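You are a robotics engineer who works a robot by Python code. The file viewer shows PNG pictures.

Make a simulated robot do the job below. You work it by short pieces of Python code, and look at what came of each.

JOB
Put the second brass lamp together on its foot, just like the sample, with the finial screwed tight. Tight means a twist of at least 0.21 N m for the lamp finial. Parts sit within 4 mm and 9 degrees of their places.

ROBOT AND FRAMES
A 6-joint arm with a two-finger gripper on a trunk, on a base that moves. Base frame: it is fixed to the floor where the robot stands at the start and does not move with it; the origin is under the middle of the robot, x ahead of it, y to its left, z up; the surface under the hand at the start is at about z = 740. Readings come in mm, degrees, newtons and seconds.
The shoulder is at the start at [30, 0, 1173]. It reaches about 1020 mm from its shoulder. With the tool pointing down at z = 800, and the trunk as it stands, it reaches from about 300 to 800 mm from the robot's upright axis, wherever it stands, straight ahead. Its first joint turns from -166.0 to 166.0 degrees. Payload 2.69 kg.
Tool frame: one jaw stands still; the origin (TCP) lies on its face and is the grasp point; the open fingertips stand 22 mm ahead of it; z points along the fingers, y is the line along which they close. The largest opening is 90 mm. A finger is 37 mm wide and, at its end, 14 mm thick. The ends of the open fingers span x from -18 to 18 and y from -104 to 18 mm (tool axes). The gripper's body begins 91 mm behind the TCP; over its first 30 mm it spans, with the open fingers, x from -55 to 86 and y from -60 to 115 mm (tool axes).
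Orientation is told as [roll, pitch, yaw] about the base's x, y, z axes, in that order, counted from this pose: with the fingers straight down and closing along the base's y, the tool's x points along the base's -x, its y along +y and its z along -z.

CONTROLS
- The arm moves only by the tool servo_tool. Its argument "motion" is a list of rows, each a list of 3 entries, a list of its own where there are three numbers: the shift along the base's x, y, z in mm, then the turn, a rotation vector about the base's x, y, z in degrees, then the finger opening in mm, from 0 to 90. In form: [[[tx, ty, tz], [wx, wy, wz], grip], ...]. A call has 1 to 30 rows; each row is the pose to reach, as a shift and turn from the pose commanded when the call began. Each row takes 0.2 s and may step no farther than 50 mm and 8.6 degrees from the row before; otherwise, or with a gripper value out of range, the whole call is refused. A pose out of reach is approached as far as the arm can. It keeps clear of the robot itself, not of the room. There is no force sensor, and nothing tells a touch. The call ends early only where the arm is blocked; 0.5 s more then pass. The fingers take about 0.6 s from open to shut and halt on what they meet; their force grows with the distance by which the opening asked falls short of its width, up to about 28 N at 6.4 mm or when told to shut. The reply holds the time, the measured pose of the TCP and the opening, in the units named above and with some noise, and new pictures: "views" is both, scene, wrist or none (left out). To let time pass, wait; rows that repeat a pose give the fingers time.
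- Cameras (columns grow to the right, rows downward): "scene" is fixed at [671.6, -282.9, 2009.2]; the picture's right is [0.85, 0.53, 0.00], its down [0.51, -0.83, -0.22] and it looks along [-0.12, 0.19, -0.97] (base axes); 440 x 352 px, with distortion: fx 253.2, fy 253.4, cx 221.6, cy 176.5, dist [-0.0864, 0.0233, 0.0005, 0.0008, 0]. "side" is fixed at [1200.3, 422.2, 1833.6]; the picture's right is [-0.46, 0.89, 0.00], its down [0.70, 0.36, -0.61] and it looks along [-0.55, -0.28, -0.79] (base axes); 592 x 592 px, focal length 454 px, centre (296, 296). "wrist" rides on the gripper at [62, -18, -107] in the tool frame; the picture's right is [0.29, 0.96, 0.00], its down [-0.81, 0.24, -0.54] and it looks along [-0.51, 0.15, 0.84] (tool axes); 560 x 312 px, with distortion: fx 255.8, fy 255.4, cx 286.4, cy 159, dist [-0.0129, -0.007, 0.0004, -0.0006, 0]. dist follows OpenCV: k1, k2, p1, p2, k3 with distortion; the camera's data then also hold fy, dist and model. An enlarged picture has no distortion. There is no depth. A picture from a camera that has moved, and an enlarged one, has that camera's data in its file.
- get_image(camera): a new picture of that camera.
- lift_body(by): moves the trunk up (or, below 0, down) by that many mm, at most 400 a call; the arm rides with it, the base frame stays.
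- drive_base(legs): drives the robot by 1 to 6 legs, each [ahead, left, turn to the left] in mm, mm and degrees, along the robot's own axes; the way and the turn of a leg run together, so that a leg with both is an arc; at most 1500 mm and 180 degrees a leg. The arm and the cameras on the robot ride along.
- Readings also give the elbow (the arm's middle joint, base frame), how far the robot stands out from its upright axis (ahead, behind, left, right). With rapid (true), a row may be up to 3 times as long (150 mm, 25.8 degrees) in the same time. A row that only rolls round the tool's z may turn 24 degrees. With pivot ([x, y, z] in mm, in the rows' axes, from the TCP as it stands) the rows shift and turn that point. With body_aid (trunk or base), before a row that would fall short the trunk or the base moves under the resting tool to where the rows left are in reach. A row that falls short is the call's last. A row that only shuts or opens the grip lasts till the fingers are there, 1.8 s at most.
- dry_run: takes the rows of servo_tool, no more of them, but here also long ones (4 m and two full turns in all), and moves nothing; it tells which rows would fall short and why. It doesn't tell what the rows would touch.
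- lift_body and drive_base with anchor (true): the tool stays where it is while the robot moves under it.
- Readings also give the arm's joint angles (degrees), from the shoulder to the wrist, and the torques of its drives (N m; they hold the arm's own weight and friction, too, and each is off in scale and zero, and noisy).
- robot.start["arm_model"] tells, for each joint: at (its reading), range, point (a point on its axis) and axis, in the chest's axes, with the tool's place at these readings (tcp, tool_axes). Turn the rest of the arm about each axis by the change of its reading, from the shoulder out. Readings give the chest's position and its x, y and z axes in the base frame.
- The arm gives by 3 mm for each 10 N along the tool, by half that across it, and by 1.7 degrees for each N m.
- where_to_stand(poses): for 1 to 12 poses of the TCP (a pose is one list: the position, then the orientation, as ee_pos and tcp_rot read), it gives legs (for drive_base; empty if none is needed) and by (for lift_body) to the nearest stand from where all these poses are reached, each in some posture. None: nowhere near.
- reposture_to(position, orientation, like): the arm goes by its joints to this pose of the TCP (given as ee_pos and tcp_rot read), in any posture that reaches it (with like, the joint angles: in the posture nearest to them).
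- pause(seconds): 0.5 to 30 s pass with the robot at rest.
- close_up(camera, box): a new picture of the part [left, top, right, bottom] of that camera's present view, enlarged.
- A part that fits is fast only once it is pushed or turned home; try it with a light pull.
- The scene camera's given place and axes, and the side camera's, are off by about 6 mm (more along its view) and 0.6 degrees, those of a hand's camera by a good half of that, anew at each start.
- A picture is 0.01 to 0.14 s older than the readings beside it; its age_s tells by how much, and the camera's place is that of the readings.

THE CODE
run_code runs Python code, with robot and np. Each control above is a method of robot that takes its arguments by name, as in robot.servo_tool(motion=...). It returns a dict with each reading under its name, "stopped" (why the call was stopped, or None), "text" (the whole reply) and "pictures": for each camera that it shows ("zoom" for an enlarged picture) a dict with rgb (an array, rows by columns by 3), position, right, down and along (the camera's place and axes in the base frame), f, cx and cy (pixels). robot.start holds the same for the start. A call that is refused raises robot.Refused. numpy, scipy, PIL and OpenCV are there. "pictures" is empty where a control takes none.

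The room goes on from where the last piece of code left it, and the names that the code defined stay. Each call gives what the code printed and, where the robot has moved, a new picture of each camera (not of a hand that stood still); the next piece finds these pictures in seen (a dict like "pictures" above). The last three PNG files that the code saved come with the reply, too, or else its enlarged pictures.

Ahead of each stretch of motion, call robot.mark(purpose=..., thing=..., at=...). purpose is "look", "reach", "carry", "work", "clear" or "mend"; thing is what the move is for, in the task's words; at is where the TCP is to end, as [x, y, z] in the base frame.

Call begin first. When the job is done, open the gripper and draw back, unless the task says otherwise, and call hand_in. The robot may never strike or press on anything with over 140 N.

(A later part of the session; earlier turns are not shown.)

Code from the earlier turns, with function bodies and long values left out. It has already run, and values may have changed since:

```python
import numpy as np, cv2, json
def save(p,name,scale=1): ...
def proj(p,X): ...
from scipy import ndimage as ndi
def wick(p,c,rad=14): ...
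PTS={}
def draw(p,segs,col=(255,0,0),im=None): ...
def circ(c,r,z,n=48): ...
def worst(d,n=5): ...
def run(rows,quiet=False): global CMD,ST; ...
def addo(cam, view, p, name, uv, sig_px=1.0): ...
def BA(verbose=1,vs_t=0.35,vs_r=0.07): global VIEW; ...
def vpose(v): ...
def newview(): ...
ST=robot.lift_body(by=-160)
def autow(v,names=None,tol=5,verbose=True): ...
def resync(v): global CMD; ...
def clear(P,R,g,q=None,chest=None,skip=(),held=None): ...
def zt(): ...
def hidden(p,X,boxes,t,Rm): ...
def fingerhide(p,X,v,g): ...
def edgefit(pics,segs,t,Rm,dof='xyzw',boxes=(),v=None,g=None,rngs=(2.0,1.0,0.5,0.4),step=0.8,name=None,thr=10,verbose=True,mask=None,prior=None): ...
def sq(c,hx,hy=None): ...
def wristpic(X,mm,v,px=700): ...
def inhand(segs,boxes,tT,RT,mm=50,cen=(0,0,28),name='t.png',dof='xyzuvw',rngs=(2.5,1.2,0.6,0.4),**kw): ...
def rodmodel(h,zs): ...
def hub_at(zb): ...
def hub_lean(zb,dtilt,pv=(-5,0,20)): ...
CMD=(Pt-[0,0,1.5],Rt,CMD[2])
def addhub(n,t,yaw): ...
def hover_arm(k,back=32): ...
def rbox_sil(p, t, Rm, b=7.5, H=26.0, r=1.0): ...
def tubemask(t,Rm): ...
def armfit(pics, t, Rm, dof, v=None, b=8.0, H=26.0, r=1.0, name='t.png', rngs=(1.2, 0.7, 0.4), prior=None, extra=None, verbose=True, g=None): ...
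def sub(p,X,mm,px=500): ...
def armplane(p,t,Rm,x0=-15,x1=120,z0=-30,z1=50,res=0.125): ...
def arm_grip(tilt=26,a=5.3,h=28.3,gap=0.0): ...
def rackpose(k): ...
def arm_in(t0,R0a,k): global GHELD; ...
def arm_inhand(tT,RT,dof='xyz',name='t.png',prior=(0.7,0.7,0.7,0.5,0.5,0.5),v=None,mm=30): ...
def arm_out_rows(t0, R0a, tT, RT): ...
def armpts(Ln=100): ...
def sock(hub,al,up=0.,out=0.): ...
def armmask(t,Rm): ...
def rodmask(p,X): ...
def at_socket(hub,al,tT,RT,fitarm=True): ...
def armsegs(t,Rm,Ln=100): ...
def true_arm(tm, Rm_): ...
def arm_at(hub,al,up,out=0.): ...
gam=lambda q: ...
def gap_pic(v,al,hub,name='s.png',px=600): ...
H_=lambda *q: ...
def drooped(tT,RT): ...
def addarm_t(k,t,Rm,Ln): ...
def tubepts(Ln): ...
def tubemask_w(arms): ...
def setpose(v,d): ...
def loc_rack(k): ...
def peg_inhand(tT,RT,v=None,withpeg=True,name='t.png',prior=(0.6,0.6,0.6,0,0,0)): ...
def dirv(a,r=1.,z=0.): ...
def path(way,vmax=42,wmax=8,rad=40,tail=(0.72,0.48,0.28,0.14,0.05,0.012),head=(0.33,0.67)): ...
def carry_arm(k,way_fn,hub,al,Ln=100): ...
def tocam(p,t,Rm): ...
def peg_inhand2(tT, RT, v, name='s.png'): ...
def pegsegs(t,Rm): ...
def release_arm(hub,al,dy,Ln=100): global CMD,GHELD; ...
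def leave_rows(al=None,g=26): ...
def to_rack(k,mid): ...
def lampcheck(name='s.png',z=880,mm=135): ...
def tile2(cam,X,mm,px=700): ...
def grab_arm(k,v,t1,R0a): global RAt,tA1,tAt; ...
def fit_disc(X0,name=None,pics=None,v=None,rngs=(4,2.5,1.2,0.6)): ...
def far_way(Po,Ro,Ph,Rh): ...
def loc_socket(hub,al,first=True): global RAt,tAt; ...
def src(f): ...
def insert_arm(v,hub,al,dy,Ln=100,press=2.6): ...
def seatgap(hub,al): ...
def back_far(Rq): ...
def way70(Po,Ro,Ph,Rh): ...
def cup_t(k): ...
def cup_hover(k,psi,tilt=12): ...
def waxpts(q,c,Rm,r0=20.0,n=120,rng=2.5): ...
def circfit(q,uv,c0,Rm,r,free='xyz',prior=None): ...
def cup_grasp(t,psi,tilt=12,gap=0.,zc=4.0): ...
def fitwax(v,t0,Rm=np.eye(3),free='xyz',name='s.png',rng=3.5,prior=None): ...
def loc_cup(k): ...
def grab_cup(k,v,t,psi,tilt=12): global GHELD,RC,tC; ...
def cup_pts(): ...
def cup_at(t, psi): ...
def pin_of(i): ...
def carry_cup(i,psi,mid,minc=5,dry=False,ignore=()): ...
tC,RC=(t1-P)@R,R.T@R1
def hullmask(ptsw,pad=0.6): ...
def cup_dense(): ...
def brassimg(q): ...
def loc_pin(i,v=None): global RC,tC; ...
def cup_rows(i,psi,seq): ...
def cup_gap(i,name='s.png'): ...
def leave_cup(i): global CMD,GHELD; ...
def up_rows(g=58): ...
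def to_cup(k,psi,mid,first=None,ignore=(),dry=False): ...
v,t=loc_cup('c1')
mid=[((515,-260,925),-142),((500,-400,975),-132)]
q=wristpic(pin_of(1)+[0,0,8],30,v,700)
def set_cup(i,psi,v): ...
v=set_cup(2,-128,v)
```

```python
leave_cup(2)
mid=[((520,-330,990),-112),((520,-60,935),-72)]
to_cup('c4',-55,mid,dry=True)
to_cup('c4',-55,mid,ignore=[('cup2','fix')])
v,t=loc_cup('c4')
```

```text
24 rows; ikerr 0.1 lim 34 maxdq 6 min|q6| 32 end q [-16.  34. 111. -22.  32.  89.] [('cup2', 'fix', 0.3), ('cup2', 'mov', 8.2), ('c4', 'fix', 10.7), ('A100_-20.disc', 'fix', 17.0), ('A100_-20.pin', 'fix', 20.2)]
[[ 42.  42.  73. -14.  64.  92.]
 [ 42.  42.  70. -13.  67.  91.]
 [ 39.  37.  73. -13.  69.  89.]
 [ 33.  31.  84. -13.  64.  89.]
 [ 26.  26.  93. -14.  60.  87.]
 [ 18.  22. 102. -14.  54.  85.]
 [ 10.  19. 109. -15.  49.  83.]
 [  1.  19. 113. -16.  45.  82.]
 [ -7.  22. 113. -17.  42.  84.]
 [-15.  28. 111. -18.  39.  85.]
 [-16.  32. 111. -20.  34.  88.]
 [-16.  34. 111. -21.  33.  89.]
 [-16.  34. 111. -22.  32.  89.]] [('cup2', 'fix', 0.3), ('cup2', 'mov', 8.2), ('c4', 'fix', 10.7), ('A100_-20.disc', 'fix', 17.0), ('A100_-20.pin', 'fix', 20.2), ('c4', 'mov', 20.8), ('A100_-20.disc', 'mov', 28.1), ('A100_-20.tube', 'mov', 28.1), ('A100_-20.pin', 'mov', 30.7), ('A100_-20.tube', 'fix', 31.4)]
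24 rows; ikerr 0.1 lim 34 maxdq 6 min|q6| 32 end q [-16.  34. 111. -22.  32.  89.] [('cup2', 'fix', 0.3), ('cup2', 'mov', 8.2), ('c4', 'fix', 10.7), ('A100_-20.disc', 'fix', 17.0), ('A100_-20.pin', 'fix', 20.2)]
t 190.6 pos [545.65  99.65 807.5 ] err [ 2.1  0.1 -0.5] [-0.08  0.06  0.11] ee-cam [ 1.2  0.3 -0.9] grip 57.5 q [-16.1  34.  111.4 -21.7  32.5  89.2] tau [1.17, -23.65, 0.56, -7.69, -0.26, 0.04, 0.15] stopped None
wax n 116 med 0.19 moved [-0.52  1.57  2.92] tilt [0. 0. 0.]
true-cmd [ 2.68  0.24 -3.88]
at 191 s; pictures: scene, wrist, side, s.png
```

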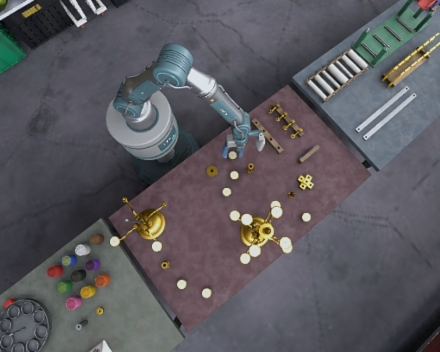

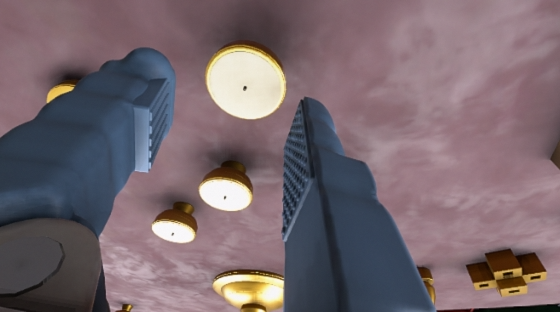

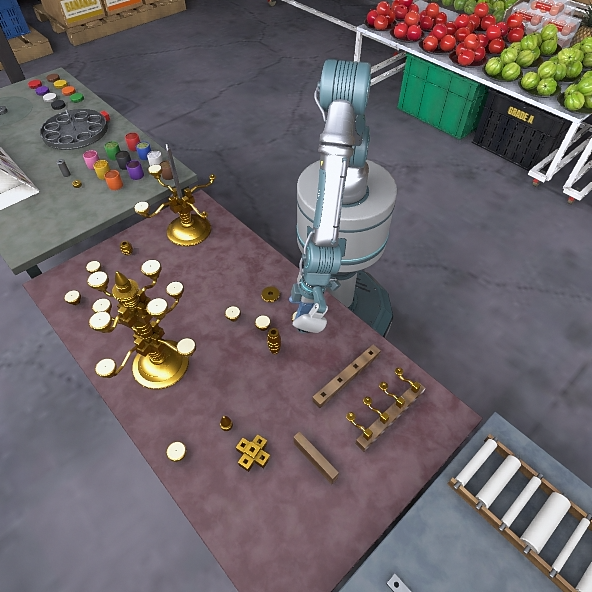

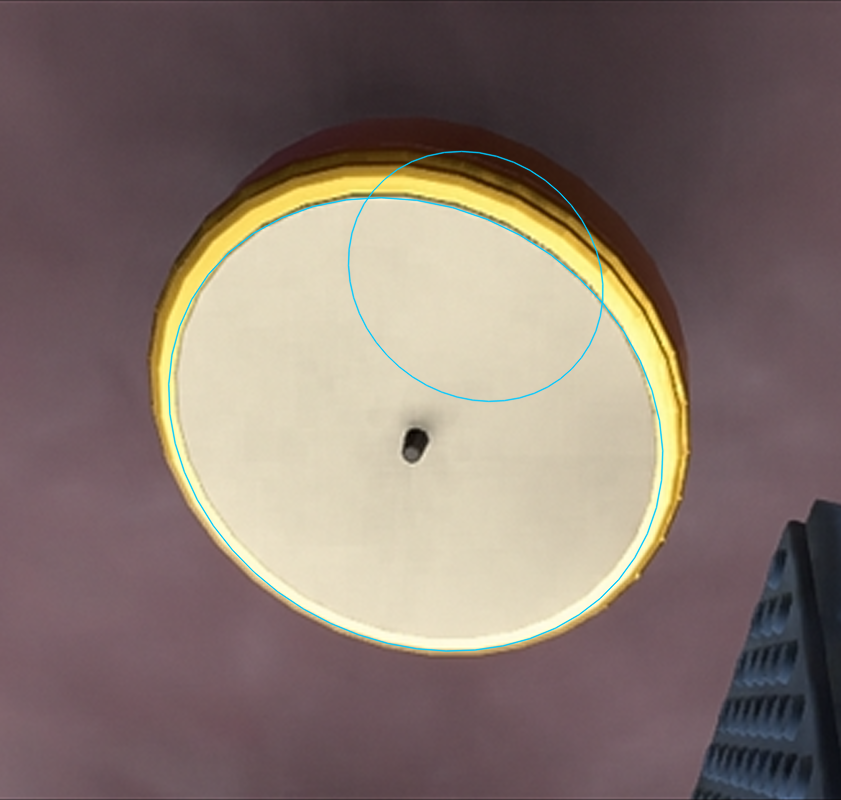

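```python
def waxpts(q,c,Rm,r0=20.0,n=120,rng=2.5):
    im=cv2.GaussianBlur(np.asarray(q['rgb']).astype(np.float32),(0,0),1.0);out=[];N=int(rng*32)+1
    rs=np.linspace(r0-rng,r0+rng,N)
    for a in np.linspace(0,2*np.pi,n,endpoint=False):
        e=Rm@[np.cos(a),np.sin(a),0];u=proj(q,c+np.outer(rs,e))
        if (u<2).any() or (u[:,0]>im.shape[1]-3).any() or (u[:,1]>im.shape[0]-3).any(): continue
        s=np.stack([ndi.map_coordinates(im[...,k],[u[:,1],u[:,0]],order=1) for k in range(3)],1)
        if s[:3,2].mean()<90: continue
        g=np.linalg.norm(np.gradient(s,axis=0),axis=1);th=max(5.,0.15*g.max())
        pk=[i for i in range(4,N-4) if g[i]>=th and g[i]>=g[i-3:i+4].max()]
        if not pk: continue
        i=pk[0];w=g[i-2:i+3];j=(w*np.arange(i-2,i+3)).sum()/w.sum()
        out.append(proj(q,c+np.interp(j,np.arange(N),rs)*e)[0])
    return np.array(out)
v,t=loc_cup('c4')
```

```text
wax n 120 med 0.06 moved [ 0.24 -0.13 -1.25] tilt [0. 0. 0.]
true-cmd [2.68 0.24 0.29]
at 191 s; pictures: s.png
```

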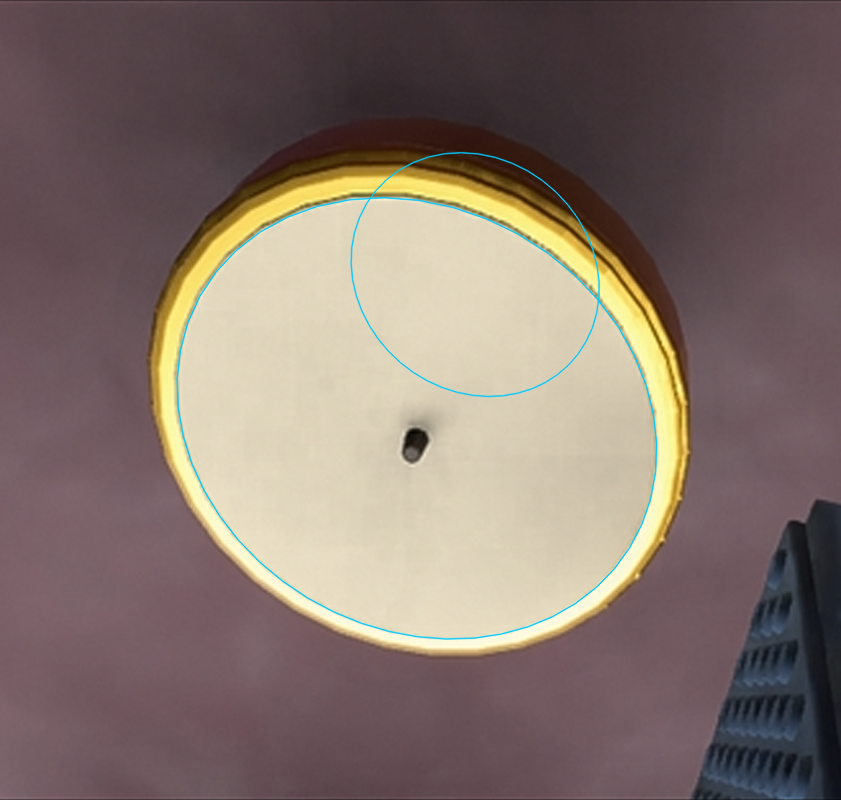

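```python
v2=newview();autow(v2,tol=4);
q=wristpic(cup_t('c4')+[0,0,24],34,v2,800);addo('wrist',v2,q,'c4',wick(q,proj(q,PTS['c4'])[0]),3.0) if False else None
BA(0);print('BA true-cmd',vpose(v2)[0]-CMD[0]);tb,_=fitwax(v2,cup_t('c4'),name=None)
q=wristpic(cup_t('c4')+[0,0,24],34,v2,800);c0=cup_t('c4')+[0,0,31];uv=waxpts(q,c0,np.eye(3),rng=1.5);print(circfit(q,uv,c0,np.eye(3),20.,'xyr')[:2])
save(cv2.resize(np.ascontiguousarray(q['rgb'][150:330,130:420]),None,fx=4,fy=4,interpolation=cv2.INTER_CUBIC),'s.png')
```

```text
[('c2', array([ 0.5, -0.8])), ('c3', array([ 0.4, -0.8])), ('c4', array([ 0.4, -0.9]))]
BA true-cmd [ 2.84 -0.3  -0.43]
wax n 112 med 0.05 moved [ 0.54 -0.82 -0.76] tilt [0. 0. 0.]
(array([522.61,  83.46, 770.8 ]), np.float64(19.889194298020122))
at 191 s; pictures: s.png
```

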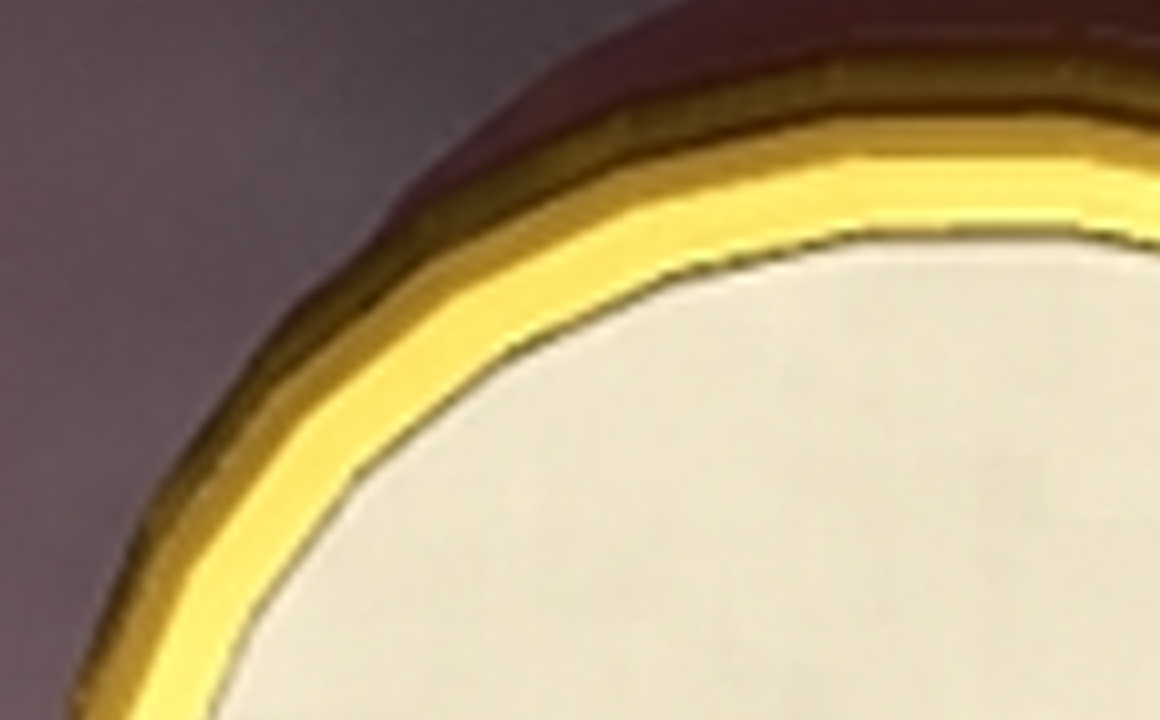

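```python
def fitwax(v,t0,Rm=np.eye(3),free='xyz',name='s.png',rng=3.5,prior=None):
    c=t0+Rm@[0,0,31];q=wristpic(t0+Rm@[0,0,24],34,v,800)
    for rg in (rng+1,2.5,1.5):
        uv=waxpts(q,c,Rm,rng=rg);c,_,Rm,m=circfit(q,uv,c,Rm,19.9,free,prior)
    t=c-Rm@[0,0,31]
    im=draw(q,[circ([0,0],r,h,48)@Rm.T+t for r,h in((20,31),(12,0))],(0,200,255))
    if name: save(im,name)
    print('wax n',len(uv),'med %.2f'%m,'moved',t-t0,'axis',np.degrees(Rm[:2,2]));return t,Rm
v,t=loc_cup('c4')
v=grab_cup('c4',v,t,-55)
assert 41<ST['gripper_width']<44
mid=[((480,-10,900),-53),((330,-250,975),-46)]
carry_cup(0,-42,mid,dry=True)
```

```text
wax n 120 med 0.05 moved [ 0.18  0.09 -0.51] axis [0. 0.]
true-cmd [ 2.68  0.24 -0.45]
7 rows; ikerr 0.1 lim 34 maxdq 1 min|q6| 28 end q [-16.  37. 113. -25.  28.  92.] [('table', 'fix', 7.0), ('table', 'mov', 10.6), ('spB', 'fix', 50.4), ('spB', 'mount', 51.2), ('cap', 'mov', 56.2)]
t 192.9 pos [539.54  96.65 773.1 ] err [-1.  -1.   1.1] [-0.08  0.06  0.01] ee-cam [-0.5  0.9 -2.1] grip 42.4 q [-16.2  37.3 112.9 -25.   28.   93.1] tau [0.26, -22.96, 0.56, -7.1, -0.4, -0.23, 0.18] stopped None
wax n 120 med 0.07 moved [ 1.74 -1.71  0.26] axis [-1.49  1.34]
rim centre in tool [ -1.68 -21.06   4.19]
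22 rows; ikerr 0.0 lim 14 maxdq 10 min|q6| 28 end q [ 62.   7. 127.   5.  37. -24.] [('table', 'held', 7.8), ('A160.pin', 'held', 9.9), ('table', 'fix', 14.8), ('A160.disc', 'held', 15.6), ('table', 'mov', 18.6)]
[[-16.  37. 113. -25.  28.  93.]
 [-16.  34. 113. -22.  31.  90.]
 [-12.  26. 118. -20.  33.  83.]
 [ -5.  17. 124. -18.  34.  72.]
 [  5.  10. 129. -15.  34.  59.]
 [ 16.   4. 133. -11.  34.  42.]
 [ 29.  -0. 133.  -6.  36.  23.]
 [ 43.  -1. 131.  -1.  38.   3.]
 [ 56.   2. 128.   3.  39. -15.]
 [ 62.   5. 126.   5.  40. -23.]
 [ 62.   6. 127.   5.  37. -24.]
 [ 62.   7. 127.   5.  37. -24.]] [('table', 'held', 7.8), ('A160.pin', 'held', 9.9), ('table', 'fix', 14.8), ('A160.disc', 'held', 15.6), ('table', 'mov', 18.6), ('A160.pin', 'fix', 23.4), ('A160.tube', 'held', 25.6), ('A160.disc', 'fix', 26.7), ('A160.pin', 'mov', 31.8), ('A160.disc', 'mov', 34.7)]
at 193 s; pictures: scene, wrist, side, s.png
```

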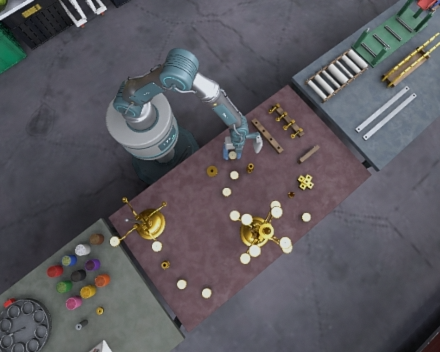

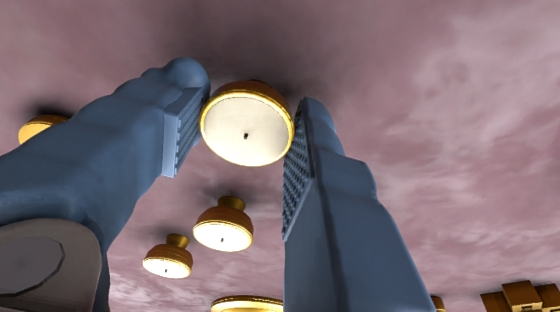

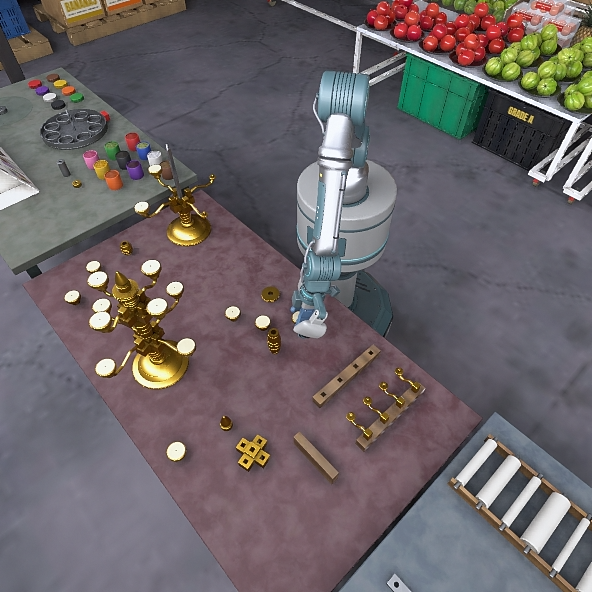

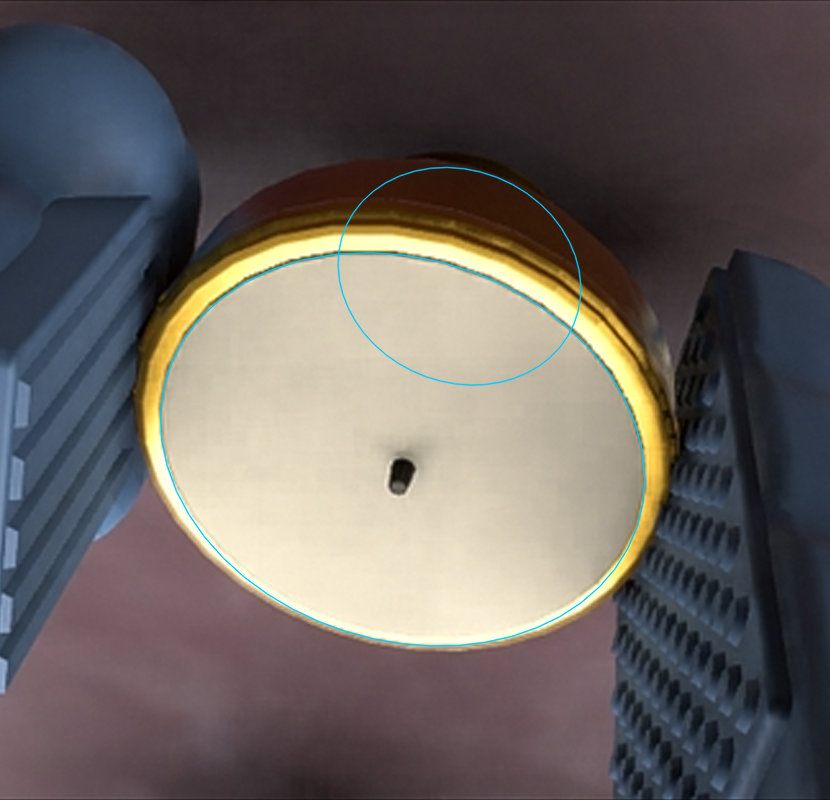

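```python
def waxpts(q,c,Rm,r0=20.0,n=120,rng=2.5):
    im=cv2.GaussianBlur(np.asarray(q['rgb']).astype(np.float32),(0,0),0.9);out=[];N=int(rng*32)+1
    rs=np.linspace(r0-rng,r0+rng,N)
    for a in np.linspace(0,2*np.pi,n,endpoint=False):
        s=0
        for da in(-.02,-.01,0,.01,.02):
            u=proj(q,c+np.outer(rs,Rm@[np.cos(a+da),np.sin(a+da),0]))
            s=s+np.stack([ndi.map_coordinates(im[...,k],[u[:,1],u[:,0]],order=1) for k in range(3)],1)/5
        if (u<2).any() or (u[:,0]>im.shape[1]-3).any() or (u[:,1]>im.shape[0]-3).any() or s[:3,2].mean()<90: continue
        g=np.linalg.norm(np.gradient(s,axis=0),axis=1);th=max(3.,0.08*g.max())
        pk=[i for i in range(4,N-4) if g[i]>=th and g[i]>=g[i-4:i+5].max()]
        if not pk: continue
        i=pk[0];w=g[i-2:i+3];j=(w*np.arange(i-2,i+3)).sum()/w.sum()
        out.append(proj(q,c+np.interp(j,np.arange(N),rs)*(Rm@[np.cos(a),np.sin(a),0]))[0])
    return np.array(out)
P,R=vpose(v);t0=P+R@tC
ta,Ra=fitwax(v,t0,np.eye(3),free='xyz',name='t.png')
tb,Rb=fitwax(v,ta,np.eye(3),free='xyzuv',prior=[2,2,2,1,1],name='s.png');print((ta-P)@R,(tb-P)@R)
```

```text
wax n 120 med 0.05 moved [-1.5   1.61  0.75] axis [0. 0.]
wax n 120 med 0.03 moved [ 0.01 -0.26 -0.16] axis [0.12 0.35]
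[  5.27 -21.09  30.86] [  5.09 -21.23  31.06]
at 193 s; pictures: t.png, s.png
```

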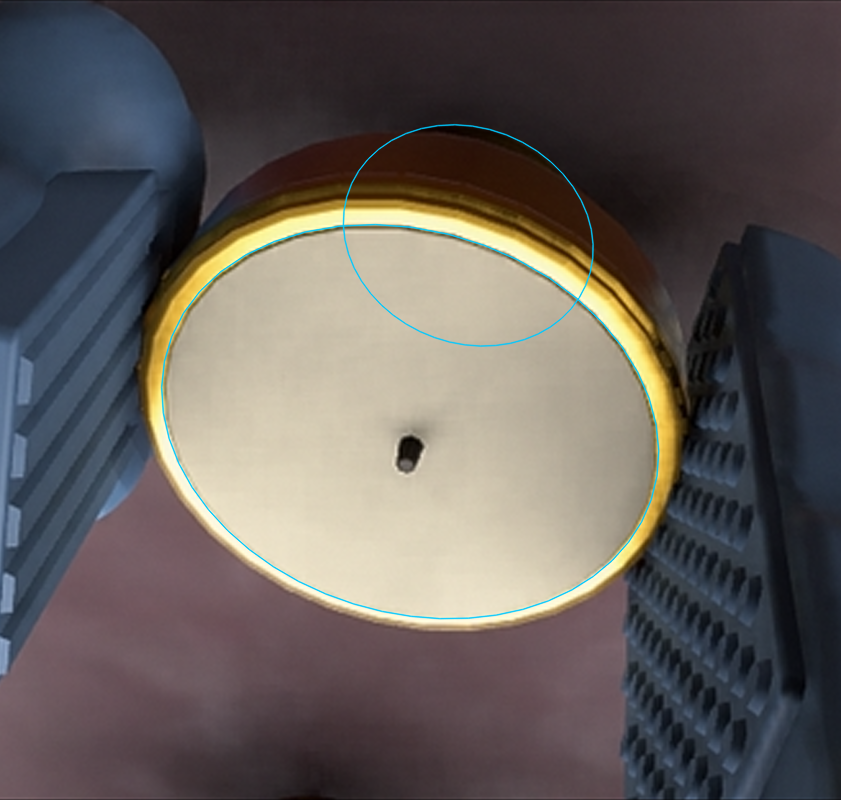

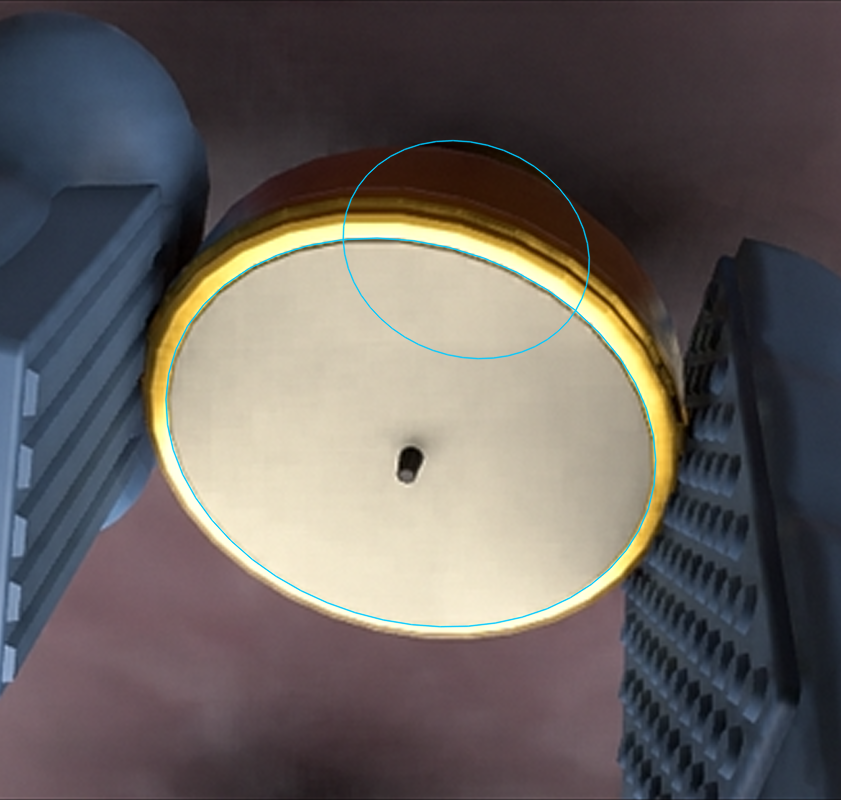

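```python
tC,RC=(tb-P)@R,R.T@Rb
carry_cup(0,-42,mid)
v=loc_pin(0)
```

```text
22 rows; ikerr 0.0 lim 14 maxdq 10 min|q6| 28 end q [ 63.   6. 128.   8.  35. -27.] [('table', 'held', 8.7), ('A160.pin', 'held', 9.9), ('table', 'fix', 14.8), ('A160.disc', 'held', 15.6), ('table', 'mov', 18.6)]
t 198.0 pos [ 243.38 -366.58  946.92] err [ 0.1 -0.1  0.4] [ 0.46 -0.1  -0.16] ee-cam [ 0.3 -0.2 -1.7] grip 42.4 q [ 62.3   5.8 128.4   7.8  35.1 -26.2] tau [0.16, -13.79, 0.81, -8.97, 0.0, -0.5, 0.14] stopped None
wax n 119 med 0.10 moved [ 0.08 -0.22 -0.1 ] axis [ 0.26 -0.26]
edgefit [ 230.49 -385.11  896.93] [159.92   1.7    0.  ] moved [-0.28  0.28  0.96] n [53] med 0.05 sd [0.55 0.61 1.75]
xy fit [ 0.62 -2.31  0.  ] xyz fit [ 0.34 -2.04  0.96]
cup bottom - seat [-0.21  2.05 18.01] true-cmd [-0.3   2.03 -0.76]
at 198 s; pictures: scene, wrist, side, s.png
```

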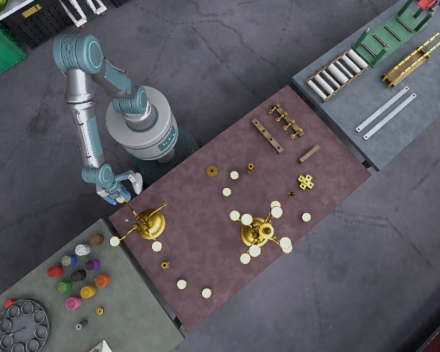

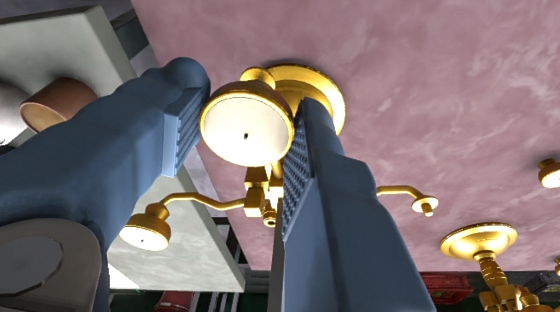

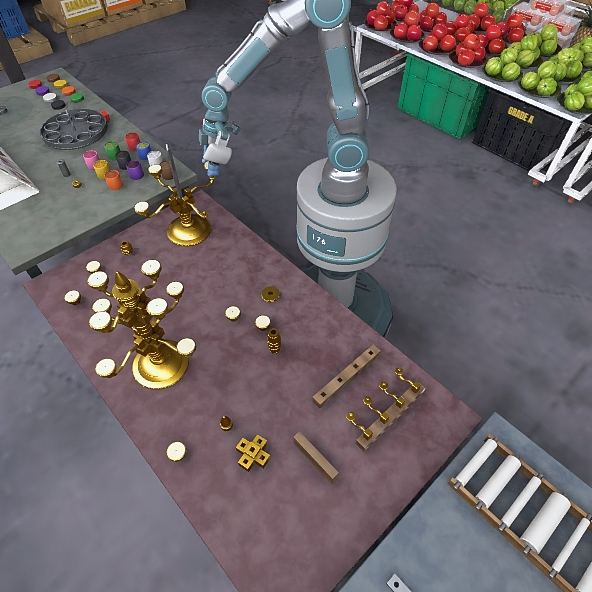

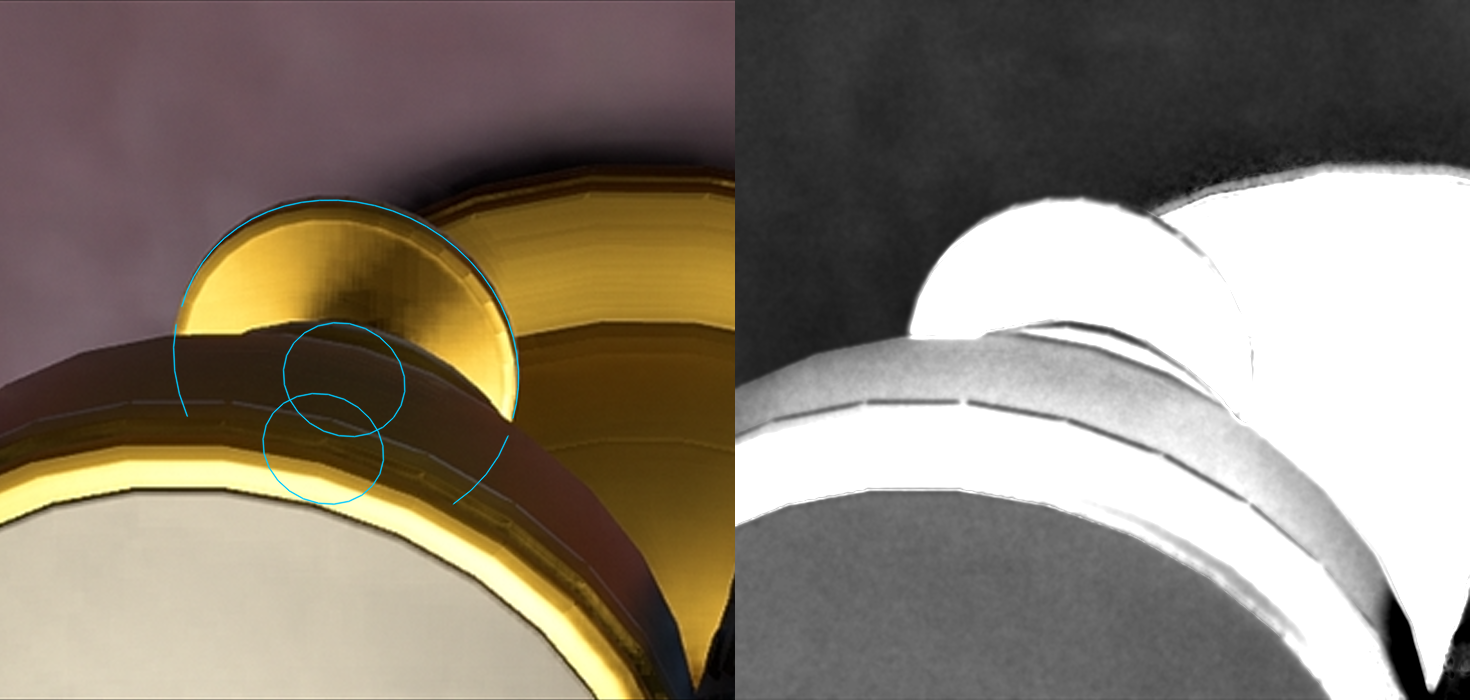

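```python
P,R=vpose(v);tp=pin_of(0);t1=P+R@tC
q=tile2('side',tp+[0,0,14],30,800)
save(draw(q,[circ(tp[:2],11,tp[2]-0.5,32),circ(tp[:2],3.7,tp[2]+8,16),circ(t1[:2],12,t1[2],32)],(0,200,255)),'s.png');print(tC,(tb-P)@R if False else '')
```

```text
[  4.9  -21.34  31.2 ]
at 198 s; pictures: s.png
```

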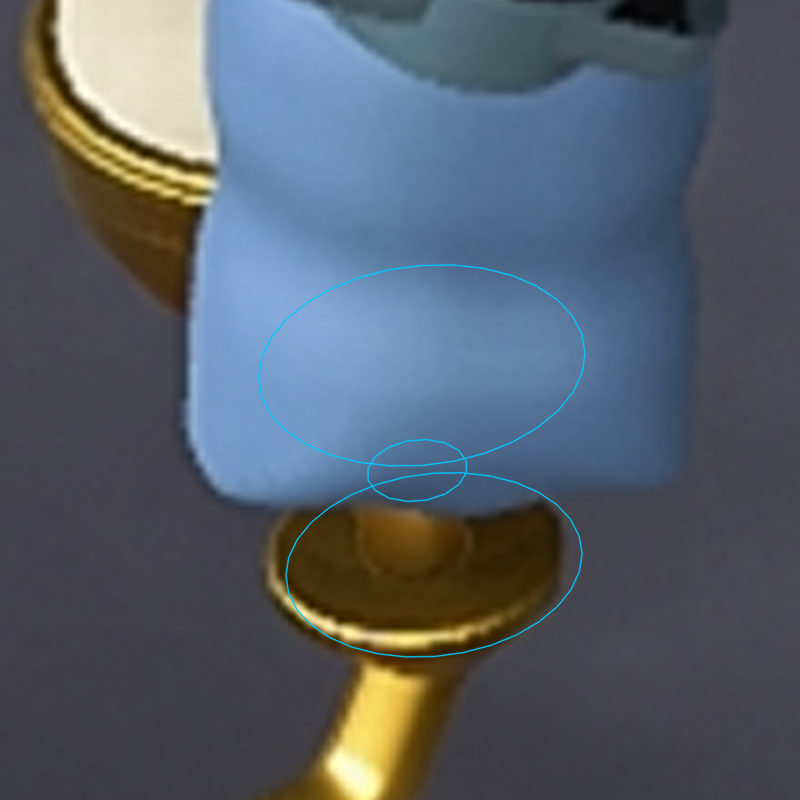

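```python
q=tile2('side',tp+[0,0,28],42,1000)
sh=-1.35*np.array(q['right'])-1.1*np.array(q['down'])
save(draw(q,[circ(tp[:2],11,tp[2]-0.5,32)+sh,circ(tp[:2],3.8,tp[2],16)+sh,circ(t1[:2],20,t1[2]+31,48)+sh,circ(t1[:2],22.5,t1[2]+29.5,48)+sh],(0,200,255)),'s.png')
```

```text
at 198 s; pictures: s.png
```

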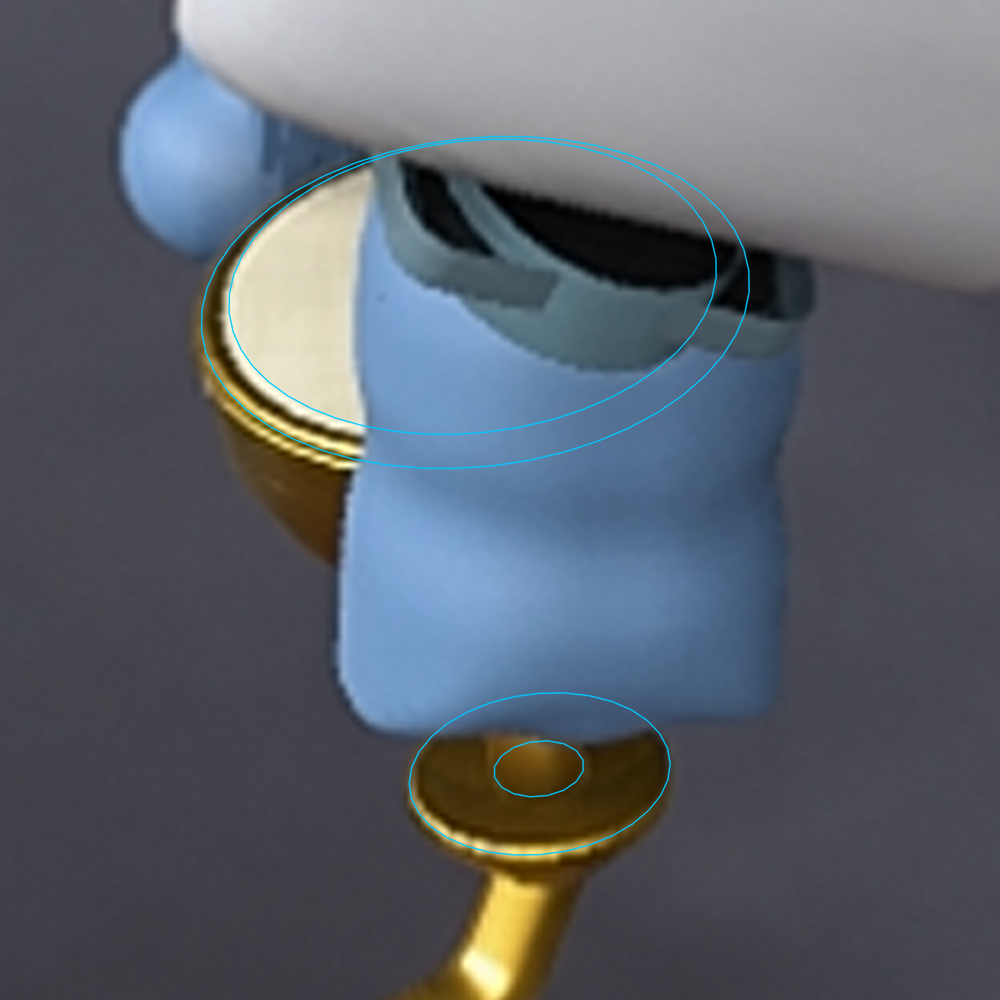

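```python
def set_cup(i,psi,v):
    global tC
    resync(v);tC0=tC.copy();tC=tC+[-0.45,0,0];h0=(CMD[0]+CMD[1]@tC-pin_of(i))[2]
    robot.mark(purpose='work',thing='cup',at=[float(x) for x in cup_at(pin_of(i),psi)[0]])
    ok=run(cup_rows(i,psi,[(h0-1.5,0.5),(14.5,0.1),(12,0),(10.3,0),(8.3,0),(5.8,0),(3,0),(0.6,0),(-1.0,0),(-1.4,0)]));tC=tC0
    if not ok: raise RuntimeError('stopped')
    return cup_gap(i)
v=set_cup(0,-42,v)
```

```text
t 200.2 pos [ 243.2  -368.6   928.48] err [ 0.5 -2.6  2.3] [-0.27  0.16 -0.2 ] ee-cam [-0.4  0.9 -1.1] grip 42.4 q [ 62.4   7.7 129.6   8.5  31.6 -27. ] tau [0.3, -13.34, 0.79, -8.3, 0.11, -0.34, 0.15] stopped None
wax n 120 med 0.13 moved [ 1.01 -0.7   0.09] axis [-1.6   1.25]
by readings [ 0.9  -2.62  0.41]
cup over seat [0.   0.   0.41]
at 200 s; pictures: scene, wrist, side, s.png
```

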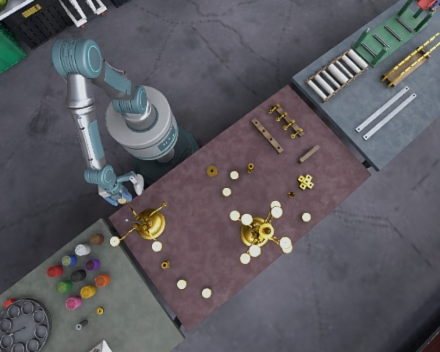

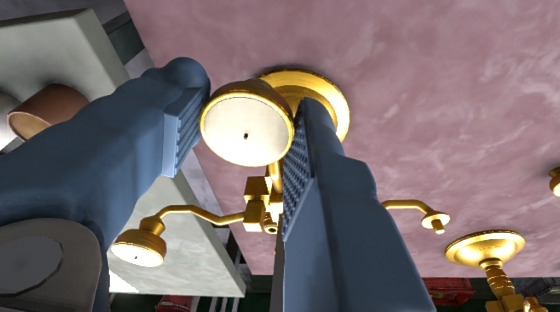

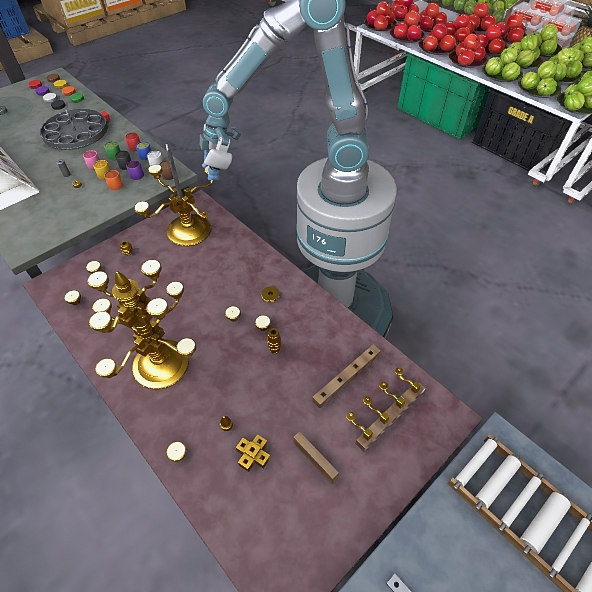

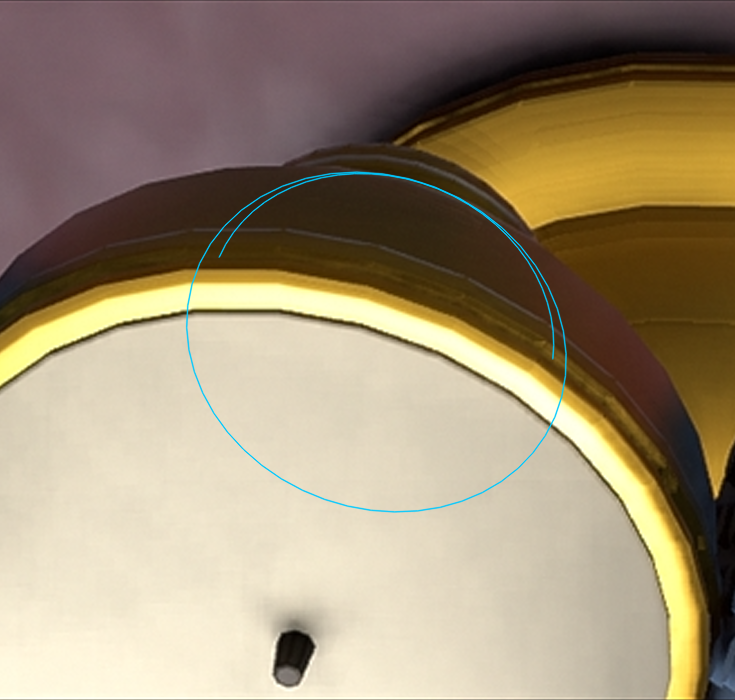

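```python
leave_cup(0)
mid=[((320,-270,990),-50),((500,-80,915),-80)]
to_cup('c3',-98,mid,dry=True)
P,R=cup_grasp(cup_t('c3'),-98);print(worst(clear(P,R,58,skip=['c3']),6))
for psi in (-110,-100,-90,-60,-40,-20,0,20):
    P,R=cup_grasp(cup_t('c3'),psi);P2,R2=cup_grasp(cup_t('c2'),psi);print(psi,worst({a:b for a,b in clear(P,R,58,skip=['c3']).items() if a[0]!='table'},2),worst({a:b for a,b in clear(P2,R2,58,skip=['c2']).items() if a[0]!='table'},2))
```

```text
22 rows; ikerr 0.0 lim 17 maxdq 14 min|q6| 31 end q [ -4.  43.  94. -16.  47. 114.] [('cup0', 'fix', 0.0), ('cup0', 'mov', 8.5), ('c3', 'fix', 10.8), ('A160.disc', 'fix', 16.4), ('A160.pin', 'fix', 19.1)]
[[ 62.   8. 130.   8.  31. -27.]
 [ 62.   6. 128.   8.  35. -26.]
 [ 56.   1. 127.   4.  40. -15.]
 [ 42.  -1. 130.  -2.  40.  10.]
 [ 29.   2. 129. -10.  39.  37.]
 [ 17.   8. 126. -15.  39.  62.]
 [  7.  16. 119. -17.  42.  82.]
 [  1.  25. 109. -17.  46.  97.]
 [ -4.  36.  96. -15.  51. 110.]
 [ -4.  41.  94. -16.  49. 113.]
 [ -4.  42.  94. -16.  47. 114.]
 [ -4.  43.  94. -16.  47. 114.]] [('cup0', 'fix', 0.0), ('cup0', 'mov', 8.5), ('c3', 'fix', 10.8), ('A160.disc', 'fix', 16.4), ('A160.pin', 'fix', 19.1), ('c3', 'mov', 20.7), ('A160.tube', 'fix', 27.6), ('spB', 'fix', 28.9), ('A160.disc', 'mov', 29.2), ('A160.pin', 'mov', 31.9)]
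[('table', 'fix', 7.0), ('table', 'mov', 13.4), ('spB', 'cam', 16.3), ('spB', 'fix', 21.7), ('spB', 'palm', 31.8), ('cap', 'mov', 36.4)]
-110 [('spB', 'cam', 14.6), ('spB', 'fix', 28.5)] [('sample.L1', 'mount', 2.1), ('sample.xl', 'mount', 9.4)]
-100 [('spB', 'cam', 15.7), ('spB', 'fix', 23.0)] [('sample.L1', 'mount', 20.6), ('sample.xl', 'mount', 31.2)]
-90 [('spB', 'fix', 15.3), ('spB', 'cam', 18.6)] [('sample.L1', 'mount', 38.7), ('spB', 'cam', 39.6)]
-60 [('spB', 'fix', 8.4), ('spB', 'mount', 24.9)] [('spB', 'mount', 41.0), ('c3', 'fix', 42.5)]
-40 [('spB', 'fix', 14.5), ('c2', 'mov', 26.6)] [('spB', 'mount', 18.9), ('c3', 'fix', 31.0)]
-20 [('c2', 'mov', 14.3), ('spB', 'fix', 14.5)] [('c3', 'fix', 26.7), ('spB', 'mount', 27.7)]
0 [('c2', 'mov', 15.5), ('spB', 'fix', 21.0)] [('c3', 'fix', 31.0), ('spB', 'mount', 38.1)]
20 [('c2', 'mov', 13.7), ('spB', 'fix', 30.6)] [('c3', 'fix', 29.3), ('spB', 'mount', 55.7)]
at 201 s; pictures: scene, wrist, side
```

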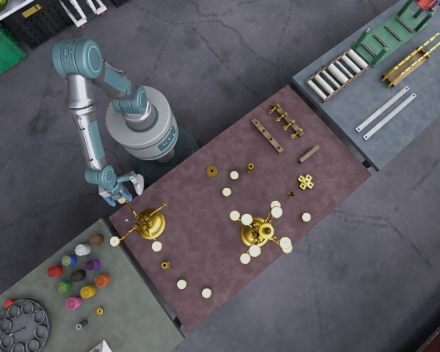

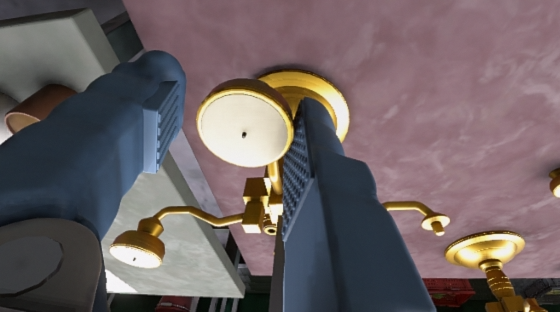

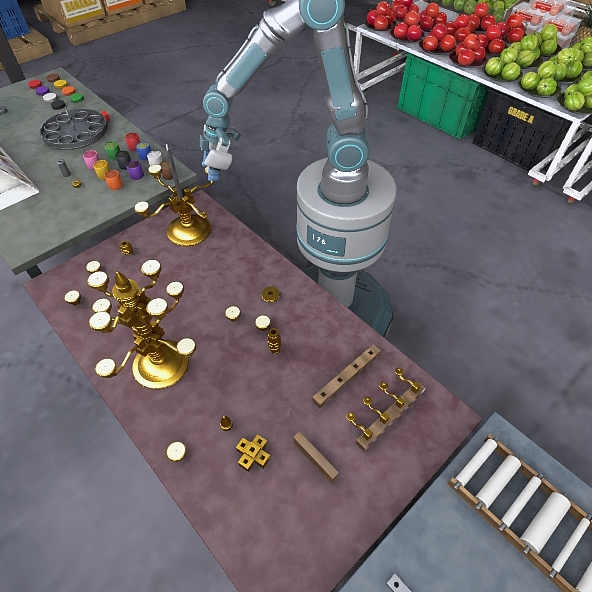

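```python
mid=[((330,-280,990),-50),((510,-140,920),-68)]
to_cup('c2',-76,mid,dry=True)
to_cup('c2',-76,mid,ignore=[('cup0','fix')])
v,t=loc_cup('c2')
ims=[]
for i in (0,1,2):
    tp=pin_of(i);q=tile2('side',tp+[0,0,12],32,500);ims.append(np.asarray(draw(q,[circ(tp[:2],20,tp[2]+31,48)],(0,200,255)))[:500,:500])
save(np.hstack(ims),'t.png')
```

```text
21 rows; ikerr 0.0 lim 17 maxdq 12 min|q6| 31 end q [  4.  42.  96. -18.  40.  85.] [('cup0', 'fix', 0.0), ('cup0', 'mov', 8.5), ('c2', 'fix', 10.8), ('A160.disc', 'fix', 16.4), ('A160.pin', 'fix', 19.1)]
[[ 62.   8. 130.   8.  31. -27.]
 [ 62.   6. 128.   8.  35. -26.]
 [ 56.   1. 127.   4.  40. -15.]
 [ 43.   1. 128.  -2.  40.   9.]
 [ 30.   5. 126.  -8.  39.  32.]
 [ 20.  12. 121. -13.  39.  52.]
 [ 12.  20. 114. -15.  40.  67.]
 [  7.  30. 103. -16.  43.  78.]
 [  4.  38.  96. -17.  44.  84.]
 [  4.  41.  96. -18.  41.  85.]
 [  4.  42.  96. -18.  40.  85.]] [('cup0', 'fix', 0.0), ('cup0', 'mov', 8.5), ('c2', 'fix', 10.8), ('A160.disc', 'fix', 16.4), ('A160.pin', 'fix', 19.1), ('c2', 'mov', 20.7), ('A160.tube', 'fix', 27.6), ('A160.disc', 'mov', 29.2), ('A160.pin', 'mov', 31.9), ('A160.tube', 'mov', 41.6)]
21 rows; ikerr 0.0 lim 17 maxdq 12 min|q6| 31 end q [  4.  42.  96. -18.  40.  85.] [('cup0', 'fix', 0.0), ('cup0', 'mov', 8.5), ('c2', 'fix', 10.8), ('A160.disc', 'fix', 16.4), ('A160.pin', 'fix', 19.1)]
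t 205.6 pos [621.15 -89.74 810.61] err [ 0.5 -1.9  2.6] [-0.13  0.22  0.11] ee-cam [-1.   1.9 -1.3] grip 58.0 q [  4.   41.1  96.5 -18.   40.2  85.5] tau [0.51, -26.71, 0.54, -8.07, -0.44, -0.19, 0.17] stopped None
wax n 120 med 0.05 moved [-0.13  0.29  2.02] axis [0. 0.]
true-cmd [ 0.04 -0.94 -0.08]
at 206 s; pictures: scene, wrist, side, s.png, t.png
```

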